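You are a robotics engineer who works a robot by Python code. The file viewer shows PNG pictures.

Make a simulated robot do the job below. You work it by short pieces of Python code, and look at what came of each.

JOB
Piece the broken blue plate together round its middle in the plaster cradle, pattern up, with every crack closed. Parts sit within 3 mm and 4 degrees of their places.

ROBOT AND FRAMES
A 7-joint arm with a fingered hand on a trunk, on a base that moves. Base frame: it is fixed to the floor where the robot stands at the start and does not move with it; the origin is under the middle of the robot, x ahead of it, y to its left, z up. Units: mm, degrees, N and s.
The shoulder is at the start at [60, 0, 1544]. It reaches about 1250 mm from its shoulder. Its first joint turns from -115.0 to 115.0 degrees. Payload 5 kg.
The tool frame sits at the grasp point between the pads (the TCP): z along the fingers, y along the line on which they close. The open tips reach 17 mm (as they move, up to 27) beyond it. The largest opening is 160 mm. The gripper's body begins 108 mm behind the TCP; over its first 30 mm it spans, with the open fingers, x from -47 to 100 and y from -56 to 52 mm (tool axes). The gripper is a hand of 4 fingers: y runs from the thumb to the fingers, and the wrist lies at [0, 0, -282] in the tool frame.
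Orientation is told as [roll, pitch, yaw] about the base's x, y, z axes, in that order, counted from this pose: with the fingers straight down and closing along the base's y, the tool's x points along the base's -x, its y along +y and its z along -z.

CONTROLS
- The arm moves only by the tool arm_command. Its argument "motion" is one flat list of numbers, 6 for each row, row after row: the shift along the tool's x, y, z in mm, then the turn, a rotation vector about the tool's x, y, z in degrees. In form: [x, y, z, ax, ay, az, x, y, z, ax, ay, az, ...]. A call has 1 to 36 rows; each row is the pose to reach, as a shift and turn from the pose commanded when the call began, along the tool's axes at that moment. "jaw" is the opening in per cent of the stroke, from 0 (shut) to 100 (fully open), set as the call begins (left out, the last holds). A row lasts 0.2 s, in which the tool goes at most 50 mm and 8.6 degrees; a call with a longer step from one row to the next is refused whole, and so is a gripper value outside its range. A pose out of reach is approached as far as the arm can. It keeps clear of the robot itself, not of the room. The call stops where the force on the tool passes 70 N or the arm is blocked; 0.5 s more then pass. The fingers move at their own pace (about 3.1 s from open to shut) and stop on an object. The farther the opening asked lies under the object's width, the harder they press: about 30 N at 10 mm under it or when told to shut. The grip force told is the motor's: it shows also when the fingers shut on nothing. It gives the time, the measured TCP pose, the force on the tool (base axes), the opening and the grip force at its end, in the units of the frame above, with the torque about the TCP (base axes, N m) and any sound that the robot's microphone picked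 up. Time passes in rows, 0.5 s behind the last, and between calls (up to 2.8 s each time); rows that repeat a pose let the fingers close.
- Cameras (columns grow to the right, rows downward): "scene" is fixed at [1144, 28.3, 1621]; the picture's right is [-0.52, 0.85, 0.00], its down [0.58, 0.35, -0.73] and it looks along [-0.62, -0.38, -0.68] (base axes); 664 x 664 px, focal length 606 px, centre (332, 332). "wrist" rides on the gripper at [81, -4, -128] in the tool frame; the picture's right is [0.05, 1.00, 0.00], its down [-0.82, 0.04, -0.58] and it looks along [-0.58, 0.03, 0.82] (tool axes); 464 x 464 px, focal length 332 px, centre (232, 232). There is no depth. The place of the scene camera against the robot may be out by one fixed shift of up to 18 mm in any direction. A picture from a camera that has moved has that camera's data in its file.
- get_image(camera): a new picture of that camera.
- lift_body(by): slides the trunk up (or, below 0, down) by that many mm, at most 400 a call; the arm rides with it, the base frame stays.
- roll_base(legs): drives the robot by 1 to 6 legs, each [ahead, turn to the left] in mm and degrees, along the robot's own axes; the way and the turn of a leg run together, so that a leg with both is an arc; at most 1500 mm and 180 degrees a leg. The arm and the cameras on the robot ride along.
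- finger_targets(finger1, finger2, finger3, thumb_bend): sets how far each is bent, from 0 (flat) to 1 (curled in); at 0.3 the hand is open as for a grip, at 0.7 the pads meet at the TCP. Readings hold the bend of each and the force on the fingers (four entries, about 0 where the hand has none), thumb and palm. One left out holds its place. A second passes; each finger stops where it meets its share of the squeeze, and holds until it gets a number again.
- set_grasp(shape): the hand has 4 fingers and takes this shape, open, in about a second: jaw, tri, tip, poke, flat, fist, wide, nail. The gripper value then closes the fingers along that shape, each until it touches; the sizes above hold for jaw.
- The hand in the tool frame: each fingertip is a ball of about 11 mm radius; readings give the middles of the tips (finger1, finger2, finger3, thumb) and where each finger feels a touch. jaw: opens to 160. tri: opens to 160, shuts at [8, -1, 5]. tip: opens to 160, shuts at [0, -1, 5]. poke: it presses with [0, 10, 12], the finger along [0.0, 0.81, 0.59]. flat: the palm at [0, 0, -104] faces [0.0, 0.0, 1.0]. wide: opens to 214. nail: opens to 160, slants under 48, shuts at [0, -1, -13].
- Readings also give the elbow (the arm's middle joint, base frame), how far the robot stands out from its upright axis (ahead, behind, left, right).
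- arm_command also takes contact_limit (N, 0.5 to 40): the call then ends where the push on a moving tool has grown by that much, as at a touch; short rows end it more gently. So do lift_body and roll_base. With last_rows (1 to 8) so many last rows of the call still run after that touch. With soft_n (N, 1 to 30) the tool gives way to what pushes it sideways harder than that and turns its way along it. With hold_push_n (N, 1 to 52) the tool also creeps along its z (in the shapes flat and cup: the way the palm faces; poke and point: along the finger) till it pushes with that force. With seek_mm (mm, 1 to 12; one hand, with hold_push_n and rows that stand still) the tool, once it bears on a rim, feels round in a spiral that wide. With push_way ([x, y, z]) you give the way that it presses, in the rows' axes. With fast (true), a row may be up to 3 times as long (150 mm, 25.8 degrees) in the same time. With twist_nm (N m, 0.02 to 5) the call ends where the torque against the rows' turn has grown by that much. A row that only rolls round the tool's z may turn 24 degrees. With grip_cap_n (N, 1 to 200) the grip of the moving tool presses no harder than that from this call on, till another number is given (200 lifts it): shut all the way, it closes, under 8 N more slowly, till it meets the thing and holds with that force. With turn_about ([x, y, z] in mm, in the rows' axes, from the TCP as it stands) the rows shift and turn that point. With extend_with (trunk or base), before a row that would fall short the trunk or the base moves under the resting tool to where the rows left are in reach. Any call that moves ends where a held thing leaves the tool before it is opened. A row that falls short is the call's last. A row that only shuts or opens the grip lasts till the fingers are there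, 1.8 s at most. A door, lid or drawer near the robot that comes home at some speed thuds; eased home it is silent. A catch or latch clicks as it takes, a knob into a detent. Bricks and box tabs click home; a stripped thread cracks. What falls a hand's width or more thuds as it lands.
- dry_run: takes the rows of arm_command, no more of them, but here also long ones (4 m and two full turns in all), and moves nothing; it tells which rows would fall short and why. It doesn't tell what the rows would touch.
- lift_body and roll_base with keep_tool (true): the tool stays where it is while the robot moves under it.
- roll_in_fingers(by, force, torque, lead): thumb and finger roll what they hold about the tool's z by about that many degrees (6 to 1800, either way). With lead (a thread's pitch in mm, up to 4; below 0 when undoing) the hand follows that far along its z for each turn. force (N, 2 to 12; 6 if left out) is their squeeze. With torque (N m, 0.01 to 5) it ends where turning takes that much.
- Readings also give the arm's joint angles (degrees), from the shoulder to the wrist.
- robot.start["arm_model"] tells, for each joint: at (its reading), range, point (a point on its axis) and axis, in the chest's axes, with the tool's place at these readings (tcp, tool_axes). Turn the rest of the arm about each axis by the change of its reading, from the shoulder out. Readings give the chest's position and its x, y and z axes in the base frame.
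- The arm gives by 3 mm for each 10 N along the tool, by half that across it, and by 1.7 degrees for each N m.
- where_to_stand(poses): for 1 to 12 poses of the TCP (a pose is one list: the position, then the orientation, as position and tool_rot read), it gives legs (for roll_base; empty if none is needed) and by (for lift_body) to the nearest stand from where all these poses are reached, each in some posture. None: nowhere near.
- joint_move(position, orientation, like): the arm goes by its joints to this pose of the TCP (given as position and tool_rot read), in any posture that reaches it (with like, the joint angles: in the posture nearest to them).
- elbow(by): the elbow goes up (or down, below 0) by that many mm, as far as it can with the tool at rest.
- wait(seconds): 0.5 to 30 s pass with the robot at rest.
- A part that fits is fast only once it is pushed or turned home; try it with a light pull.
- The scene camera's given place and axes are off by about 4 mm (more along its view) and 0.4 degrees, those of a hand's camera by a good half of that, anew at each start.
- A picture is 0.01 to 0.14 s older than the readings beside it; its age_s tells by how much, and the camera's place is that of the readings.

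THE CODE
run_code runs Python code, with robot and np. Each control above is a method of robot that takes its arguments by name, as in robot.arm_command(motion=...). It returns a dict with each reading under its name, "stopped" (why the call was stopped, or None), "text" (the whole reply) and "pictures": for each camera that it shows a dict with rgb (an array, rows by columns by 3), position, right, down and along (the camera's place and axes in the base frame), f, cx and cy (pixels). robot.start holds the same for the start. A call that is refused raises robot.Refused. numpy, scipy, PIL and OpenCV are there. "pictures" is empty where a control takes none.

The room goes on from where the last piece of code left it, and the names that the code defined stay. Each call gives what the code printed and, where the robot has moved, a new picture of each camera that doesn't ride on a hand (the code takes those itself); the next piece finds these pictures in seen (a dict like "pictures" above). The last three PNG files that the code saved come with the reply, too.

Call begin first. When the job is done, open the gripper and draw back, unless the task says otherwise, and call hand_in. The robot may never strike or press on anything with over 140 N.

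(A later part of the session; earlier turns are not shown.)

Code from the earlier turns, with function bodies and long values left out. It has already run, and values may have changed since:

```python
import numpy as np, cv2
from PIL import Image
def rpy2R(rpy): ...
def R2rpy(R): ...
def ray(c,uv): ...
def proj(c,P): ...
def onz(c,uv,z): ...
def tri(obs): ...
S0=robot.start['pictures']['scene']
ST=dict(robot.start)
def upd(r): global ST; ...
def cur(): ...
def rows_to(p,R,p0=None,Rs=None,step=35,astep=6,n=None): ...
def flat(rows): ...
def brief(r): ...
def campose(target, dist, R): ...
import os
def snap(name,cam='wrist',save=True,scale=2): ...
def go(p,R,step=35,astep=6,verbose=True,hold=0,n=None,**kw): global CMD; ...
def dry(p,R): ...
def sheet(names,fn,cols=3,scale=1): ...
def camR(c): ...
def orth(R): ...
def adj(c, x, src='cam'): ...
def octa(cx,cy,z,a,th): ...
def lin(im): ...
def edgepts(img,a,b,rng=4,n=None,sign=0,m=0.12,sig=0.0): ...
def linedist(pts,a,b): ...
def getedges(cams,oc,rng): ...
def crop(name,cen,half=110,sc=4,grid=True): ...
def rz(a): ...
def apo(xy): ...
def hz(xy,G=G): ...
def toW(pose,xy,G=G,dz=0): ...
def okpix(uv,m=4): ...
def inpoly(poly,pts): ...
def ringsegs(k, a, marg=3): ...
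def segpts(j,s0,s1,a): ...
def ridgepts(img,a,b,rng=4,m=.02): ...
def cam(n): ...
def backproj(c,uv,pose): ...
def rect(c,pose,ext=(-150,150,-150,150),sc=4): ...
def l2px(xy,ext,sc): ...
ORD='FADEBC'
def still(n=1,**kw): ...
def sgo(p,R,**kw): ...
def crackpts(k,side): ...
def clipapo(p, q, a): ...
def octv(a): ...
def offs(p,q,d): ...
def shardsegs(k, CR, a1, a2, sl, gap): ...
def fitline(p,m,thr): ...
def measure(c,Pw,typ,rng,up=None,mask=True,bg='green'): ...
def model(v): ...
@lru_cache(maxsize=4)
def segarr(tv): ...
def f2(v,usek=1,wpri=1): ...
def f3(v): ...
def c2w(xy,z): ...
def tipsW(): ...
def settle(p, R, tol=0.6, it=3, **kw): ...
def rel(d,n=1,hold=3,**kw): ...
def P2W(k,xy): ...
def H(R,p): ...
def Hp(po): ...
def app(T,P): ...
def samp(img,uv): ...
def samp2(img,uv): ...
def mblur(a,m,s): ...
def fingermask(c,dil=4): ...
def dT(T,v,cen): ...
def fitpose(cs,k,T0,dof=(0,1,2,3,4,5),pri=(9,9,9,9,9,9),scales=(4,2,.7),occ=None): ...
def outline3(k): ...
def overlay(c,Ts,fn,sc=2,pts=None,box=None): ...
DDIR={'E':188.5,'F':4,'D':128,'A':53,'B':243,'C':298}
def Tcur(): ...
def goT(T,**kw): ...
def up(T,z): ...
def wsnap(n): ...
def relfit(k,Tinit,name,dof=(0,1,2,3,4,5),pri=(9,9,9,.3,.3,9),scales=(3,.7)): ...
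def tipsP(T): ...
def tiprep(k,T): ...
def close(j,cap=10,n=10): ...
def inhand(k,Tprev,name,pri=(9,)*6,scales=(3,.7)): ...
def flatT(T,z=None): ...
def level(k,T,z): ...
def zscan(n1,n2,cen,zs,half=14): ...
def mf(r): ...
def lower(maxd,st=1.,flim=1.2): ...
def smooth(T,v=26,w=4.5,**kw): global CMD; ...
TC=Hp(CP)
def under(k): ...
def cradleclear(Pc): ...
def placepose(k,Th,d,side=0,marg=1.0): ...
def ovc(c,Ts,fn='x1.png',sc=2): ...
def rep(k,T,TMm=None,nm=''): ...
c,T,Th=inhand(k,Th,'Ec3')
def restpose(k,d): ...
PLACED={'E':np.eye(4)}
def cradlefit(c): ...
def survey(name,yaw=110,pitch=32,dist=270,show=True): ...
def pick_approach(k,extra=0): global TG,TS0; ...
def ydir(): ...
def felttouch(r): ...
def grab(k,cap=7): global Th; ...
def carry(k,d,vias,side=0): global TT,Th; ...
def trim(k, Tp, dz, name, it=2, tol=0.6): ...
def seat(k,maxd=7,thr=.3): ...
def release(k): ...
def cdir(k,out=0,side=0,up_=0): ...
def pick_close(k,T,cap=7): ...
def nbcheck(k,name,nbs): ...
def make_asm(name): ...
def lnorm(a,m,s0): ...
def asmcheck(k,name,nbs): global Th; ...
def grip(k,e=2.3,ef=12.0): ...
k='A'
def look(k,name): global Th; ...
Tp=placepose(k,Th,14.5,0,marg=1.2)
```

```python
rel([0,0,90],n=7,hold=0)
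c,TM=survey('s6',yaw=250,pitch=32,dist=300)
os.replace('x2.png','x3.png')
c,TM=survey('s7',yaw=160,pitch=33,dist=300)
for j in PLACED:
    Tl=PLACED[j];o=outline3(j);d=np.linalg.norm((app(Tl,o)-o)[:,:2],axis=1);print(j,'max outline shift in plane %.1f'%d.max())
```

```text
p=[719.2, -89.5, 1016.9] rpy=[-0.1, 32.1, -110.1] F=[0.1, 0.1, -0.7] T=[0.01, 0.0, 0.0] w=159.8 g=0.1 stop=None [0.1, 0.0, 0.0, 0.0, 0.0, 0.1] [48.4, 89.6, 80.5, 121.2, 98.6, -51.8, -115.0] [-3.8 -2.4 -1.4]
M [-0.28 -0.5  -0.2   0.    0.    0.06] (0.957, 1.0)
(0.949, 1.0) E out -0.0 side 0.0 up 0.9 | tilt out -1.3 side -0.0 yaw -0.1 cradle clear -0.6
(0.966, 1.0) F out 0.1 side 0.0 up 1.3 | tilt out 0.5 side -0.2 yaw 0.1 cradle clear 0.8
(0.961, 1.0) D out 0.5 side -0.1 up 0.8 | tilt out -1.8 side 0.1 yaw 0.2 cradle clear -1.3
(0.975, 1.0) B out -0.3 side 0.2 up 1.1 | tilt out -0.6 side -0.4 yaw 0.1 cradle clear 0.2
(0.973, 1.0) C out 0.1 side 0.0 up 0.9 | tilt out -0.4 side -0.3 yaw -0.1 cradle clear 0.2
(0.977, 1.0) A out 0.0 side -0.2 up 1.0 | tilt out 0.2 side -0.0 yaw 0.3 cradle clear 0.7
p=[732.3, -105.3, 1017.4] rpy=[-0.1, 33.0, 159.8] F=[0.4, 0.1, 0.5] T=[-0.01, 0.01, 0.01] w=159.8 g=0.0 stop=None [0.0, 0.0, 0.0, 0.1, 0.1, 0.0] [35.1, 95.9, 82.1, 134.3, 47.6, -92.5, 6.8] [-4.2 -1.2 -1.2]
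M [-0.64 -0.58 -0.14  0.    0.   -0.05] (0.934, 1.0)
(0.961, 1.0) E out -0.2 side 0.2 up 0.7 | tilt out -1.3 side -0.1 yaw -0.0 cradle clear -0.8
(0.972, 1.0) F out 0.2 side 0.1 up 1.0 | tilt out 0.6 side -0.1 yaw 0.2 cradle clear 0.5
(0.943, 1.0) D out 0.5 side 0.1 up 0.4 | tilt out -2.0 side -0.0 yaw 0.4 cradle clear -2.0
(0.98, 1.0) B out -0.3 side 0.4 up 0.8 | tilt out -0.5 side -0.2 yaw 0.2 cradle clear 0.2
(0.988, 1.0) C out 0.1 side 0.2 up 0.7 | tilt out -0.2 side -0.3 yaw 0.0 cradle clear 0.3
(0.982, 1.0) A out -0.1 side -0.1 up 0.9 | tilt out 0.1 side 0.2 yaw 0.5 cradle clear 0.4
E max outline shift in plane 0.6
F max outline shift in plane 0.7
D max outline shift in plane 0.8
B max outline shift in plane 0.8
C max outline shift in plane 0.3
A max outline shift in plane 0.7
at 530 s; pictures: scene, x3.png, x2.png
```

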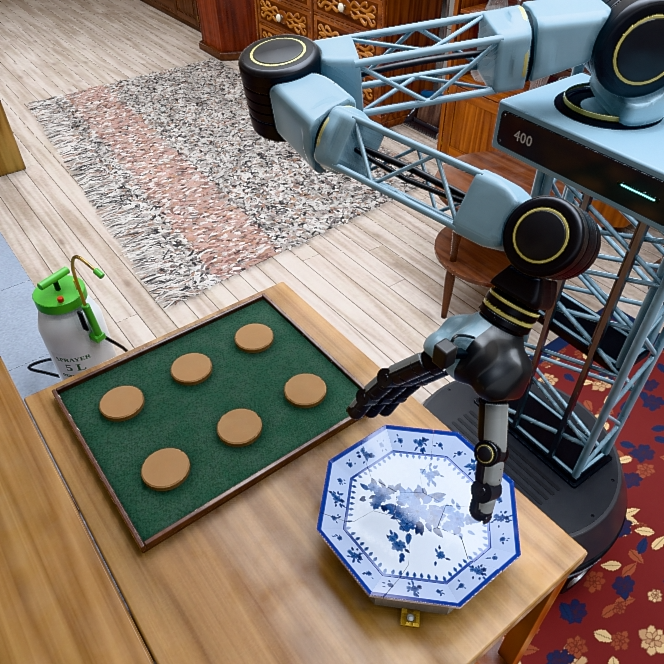

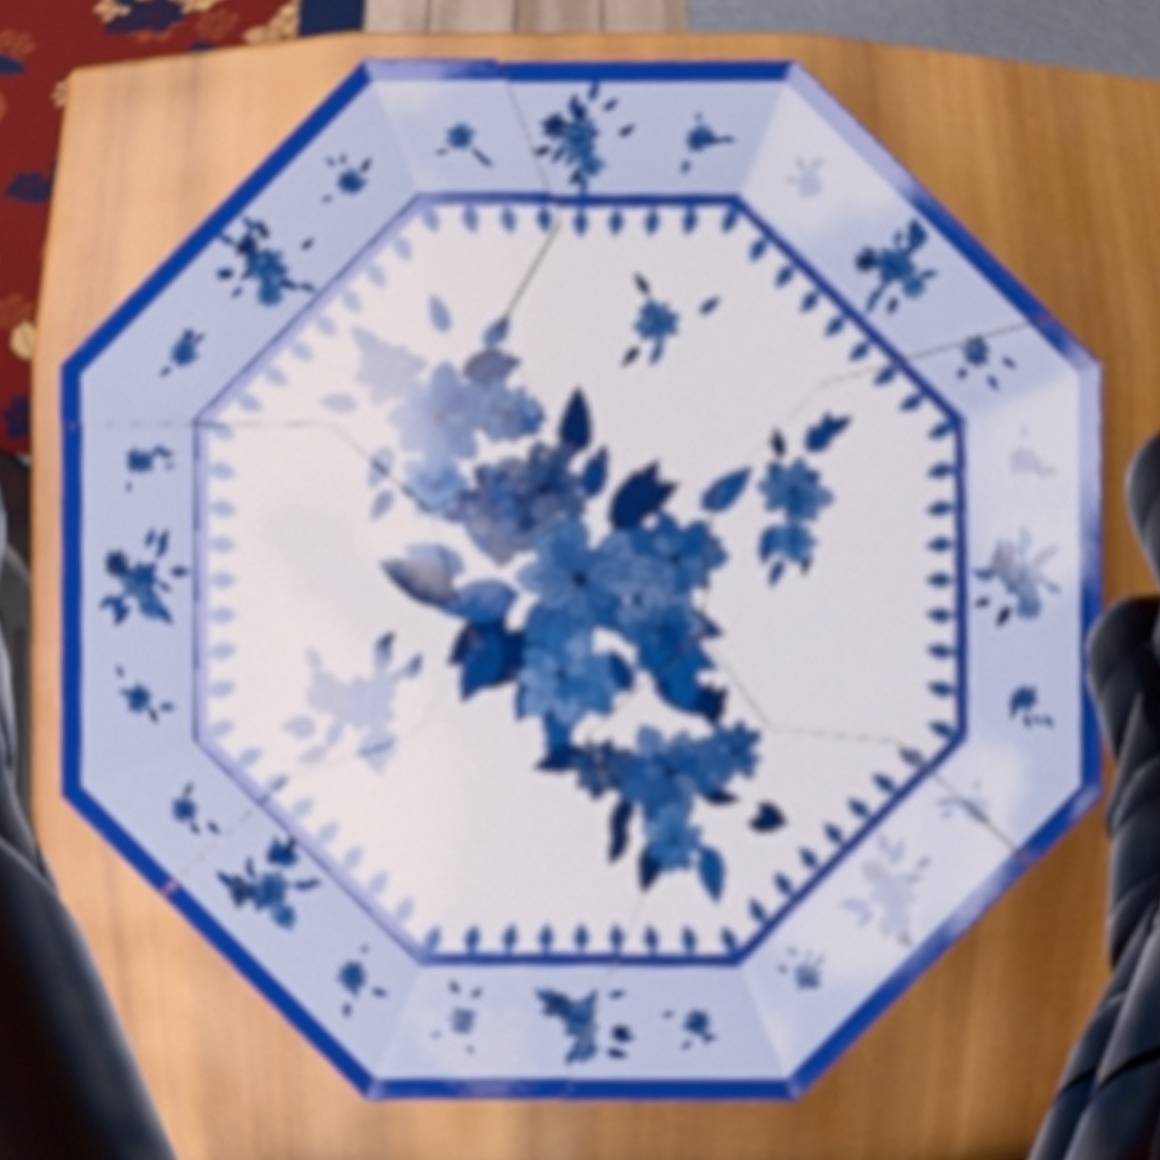

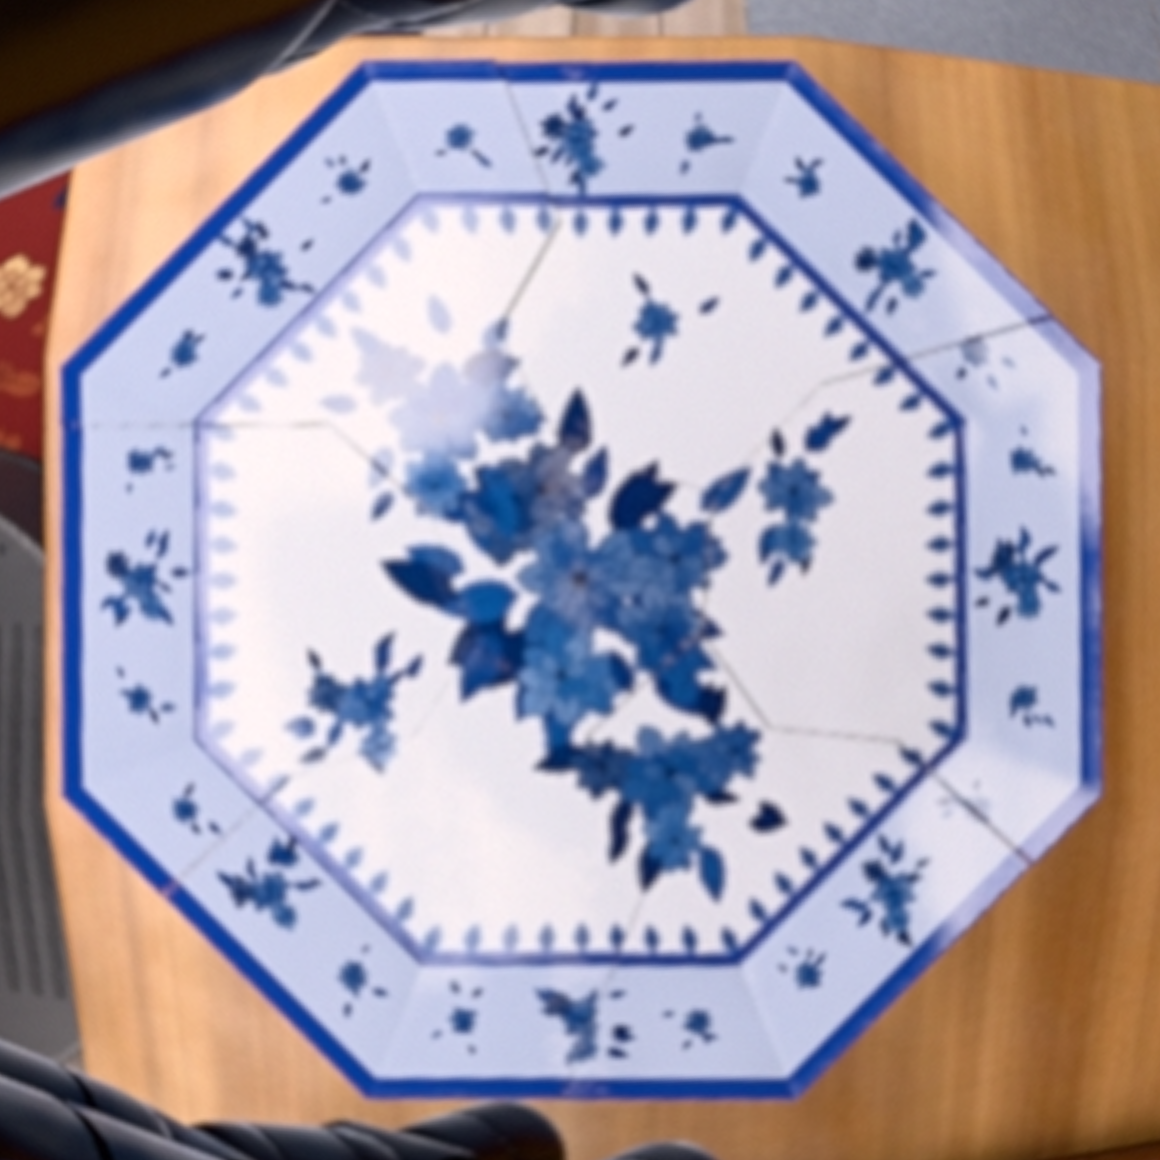

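```python
R=rpy2R([0,5,158]);smooth(H(R,campose([722,-104,870],330,R)),v=35,w=5)
r=upd(robot.elbow(by=250));CMD=list(cur());print(r['elbow'],r['stopped'])
names=[]
for nm,rpy in [('f1',[0,0,110]),('f2',[0,0,40])]:
    R=rpy2R(rpy);smooth(H(R,campose([722,-104,870],310,R)),v=35,w=6);c=wsnap(nm);names.append(nm)
    TM,v,q=cradlefit(c);print('M',np.round(v,2),q)
    for j in ORD:
        T,v,q=fitpose(c,j,TM,pri=(9,9,2,2,2,9),scales=(2,.7));rep(j,T,TM,str(q))
sheet(names,'x1.png',cols=2,scale=2)
smooth(H(rpy2R([0,0,60]),[560,-400,1130]),v=35,w=6,jaw=100)
r=upd(robot.wait(seconds=3));print(brief(r))
s=snap('fin','scene',save=False)
Image.fromarray(np.hstack([crop('fin',(420,520),115,4),cv2.resize(cv2.absdiff(s['rgb'],S0['rgb']),(920,920))])).save('x2.png')
```

```text
p=[812.3, -137.1, 1019.6] rpy=[-0.3, 5.1, 158.1] F=[-0.3, -0.4, 1.0] T=[0.01, 0.02, -0.01] w=159.8 g=0.0 stop=None [0.1, 0.0, 0.0, 0.1, 0.0, 0.1] [30.6, 95.1, 91.5, 106.1, 80.6, -91.2, -15.6] [-1.7 -2.1 -1.1]
[489.0, -397.0, 1522.8] None
p=[759.1, -193.9, 996.0] rpy=[0.1, -0.2, 109.8] F=[-0.5, -0.7, 0.1] T=[0.03, 0.01, 0.0] w=159.8 g=0.2 stop=None [0.0, 0.0, 0.0, 0.0, 0.1, 0.0] [27.6, 60.5, 56.6, 109.5, 112.9, -52.0, 22.2] [-1.3  0.6  0.7]
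M [ 0.11  0.12 -0.09  0.    0.   -0.07] (0.909, 1.0)
(0.978, 0.99) F out 0.3 side -0.0 up 0.2 | tilt out -0.4 side 0.1 yaw 0.2 cradle clear -0.3
(0.943, 1.0) A out 0.3 side 0.5 up -0.6 | tilt out -0.0 side 0.2 yaw 0.6 cradle clear -1.3
(0.951, 1.0) D out 0.7 side 0.2 up -0.1 | tilt out -0.4 side 0.0 yaw 0.4 cradle clear -0.6
(0.973, 1.0) E out -0.1 side 0.2 up 0.1 | tilt out -0.4 side -0.2 yaw -0.0 cradle clear -0.5
(0.974, 1.0) B out -0.0 side -0.6 up -1.3 | tilt out -0.1 side -0.6 yaw 0.1 cradle clear -1.9
(0.952, 1.0) C out 0.3 side 0.1 up 0.2 | tilt out -0.7 side 0.0 yaw 0.0 cradle clear -0.7
p=[648.5, -170.0, 995.4] rpy=[0.1, -0.2, 40.0] F=[0.6, 0.4, -0.8] T=[0.0, 0.04, 0.03] w=159.8 g=0.0 stop=None [0.0, 0.1, 0.0, 0.1, 0.0, 0.0] [23.2, 46.4, 44.7, 126.2, 116.5, -34.6, 97.3] [-1.6  1.   0.1]
M [-0.58  0.48 -0.19  0.    0.    0.07] (0.963, 1.0)
(0.948, 1.0) F out -0.0 side -0.3 up 0.9 | tilt out -0.3 side 0.1 yaw 0.3 cradle clear 0.6
(0.949, 0.99) A out -0.7 side -0.2 up 1.1 | tilt out -0.4 side 0.1 yaw 0.5 cradle clear 0.6
(0.984, 0.99) D out 0.0 side 0.5 up 0.9 | tilt out -0.4 side -0.1 yaw 0.4 cradle clear 0.3
(0.988, 1.0) E out -0.0 side 0.6 up 0.7 | tilt out -0.4 side -0.1 yaw -0.0 cradle clear 0.2
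(0.994, 1.0) B out -0.0 side 0.4 up 0.4 | tilt out -0.3 side -0.0 yaw 0.2 cradle clear -0.1
(0.991, 1.0) C out 0.3 side 0.0 up 0.5 | tilt out -0.3 side 0.0 yaw 0.0 cradle clear -0.0
p=[560.5, -400.7, 1130.6] rpy=[0.3, -0.1, 60.1] F=[0.2, 0.0, 0.2] T=[-0.01, 0.02, -0.04] w=159.8 g=0.0 stop=None [0.0, 0.1, 0.0, 0.0, 0.0, 0.0] [64.9, 39.4, 64.4, 124.3, 130.6, -48.6, 38.4] [ 0.5 -0.7  0.6]
p=[560.2, -401.0, 1130.5] rpy=[0.3, -0.2, 59.9] F=[-0.2, 0.7, 0.4] T=[0.02, 0.04, -0.01] w=159.8 g=0.0 stop=None
at 548 s; pictures: scene, x1.png, x2.png
```

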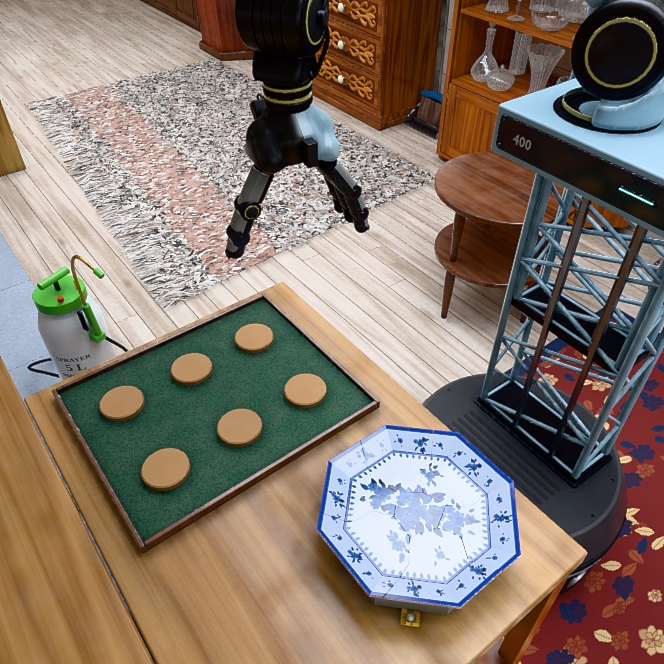

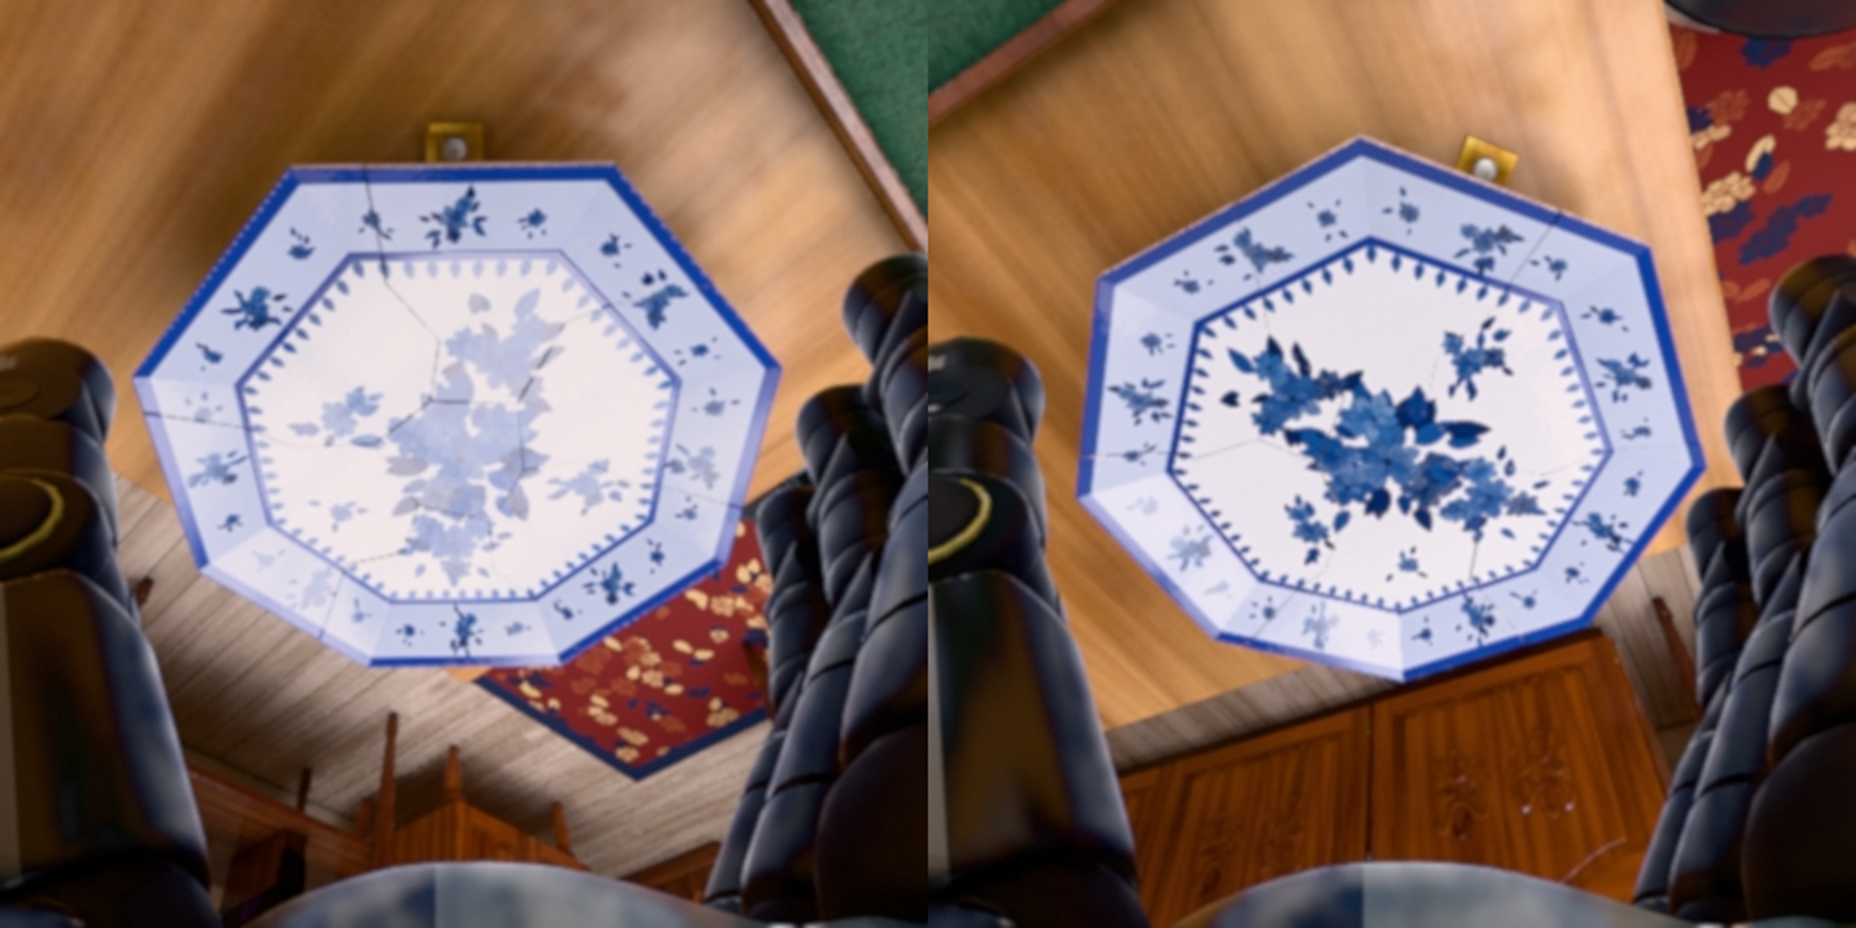

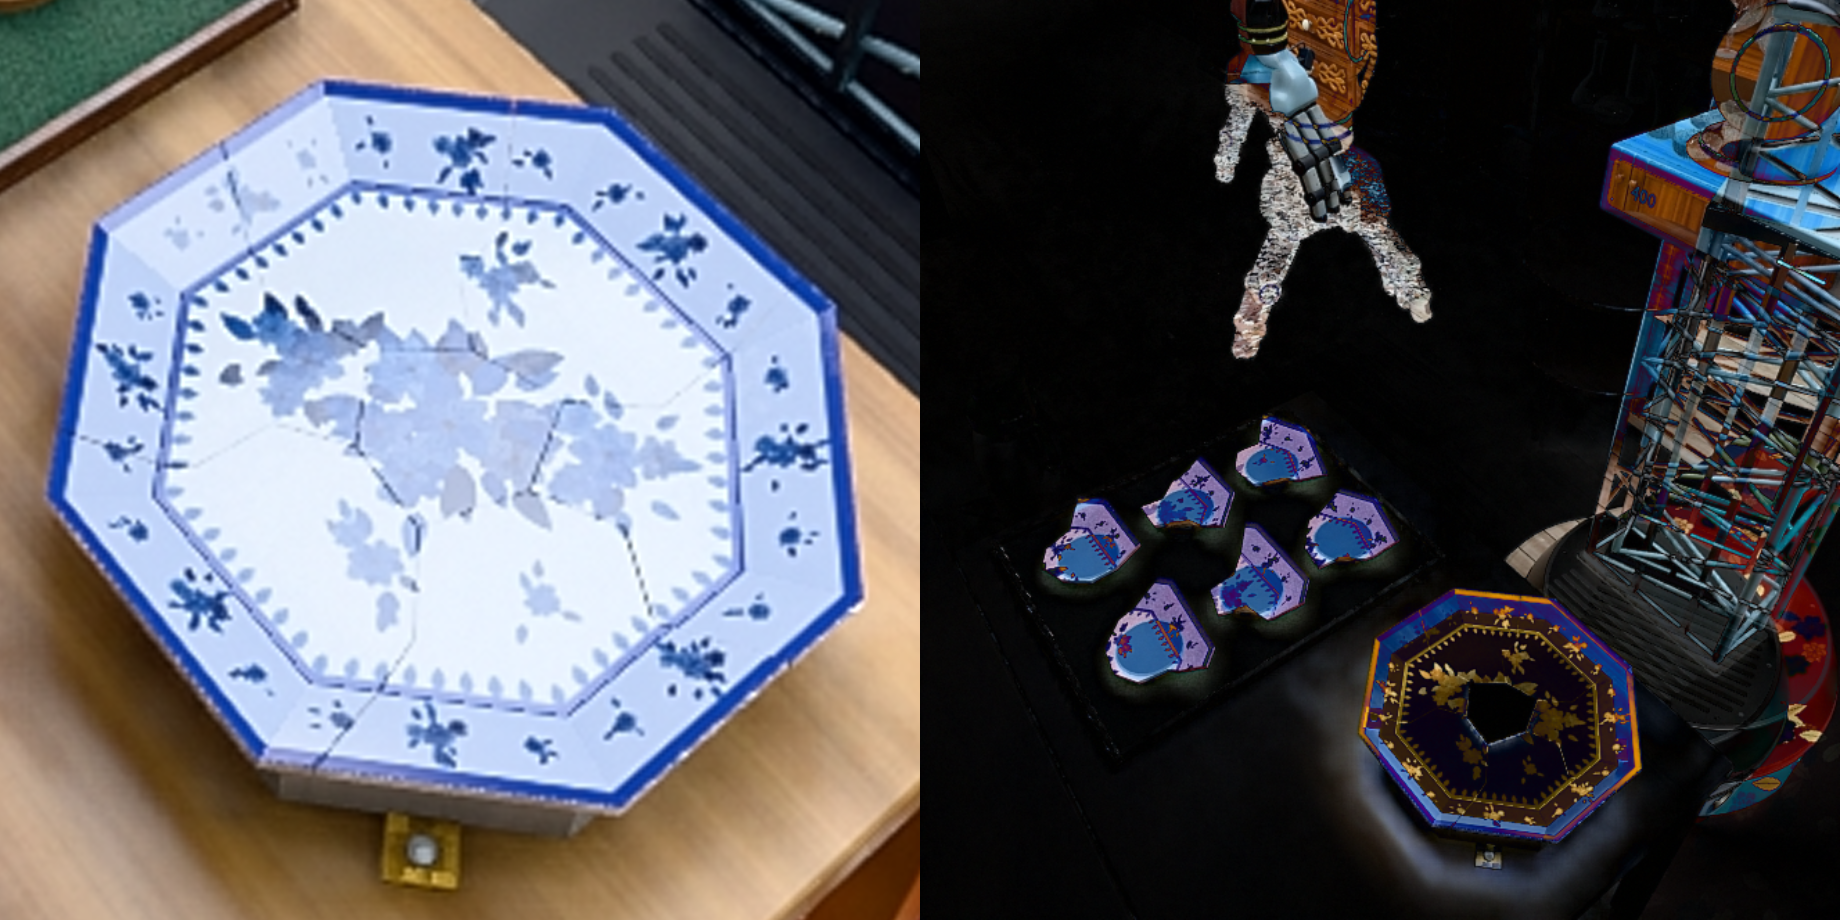

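Request:
hand_in()

```text
Handed in.
```

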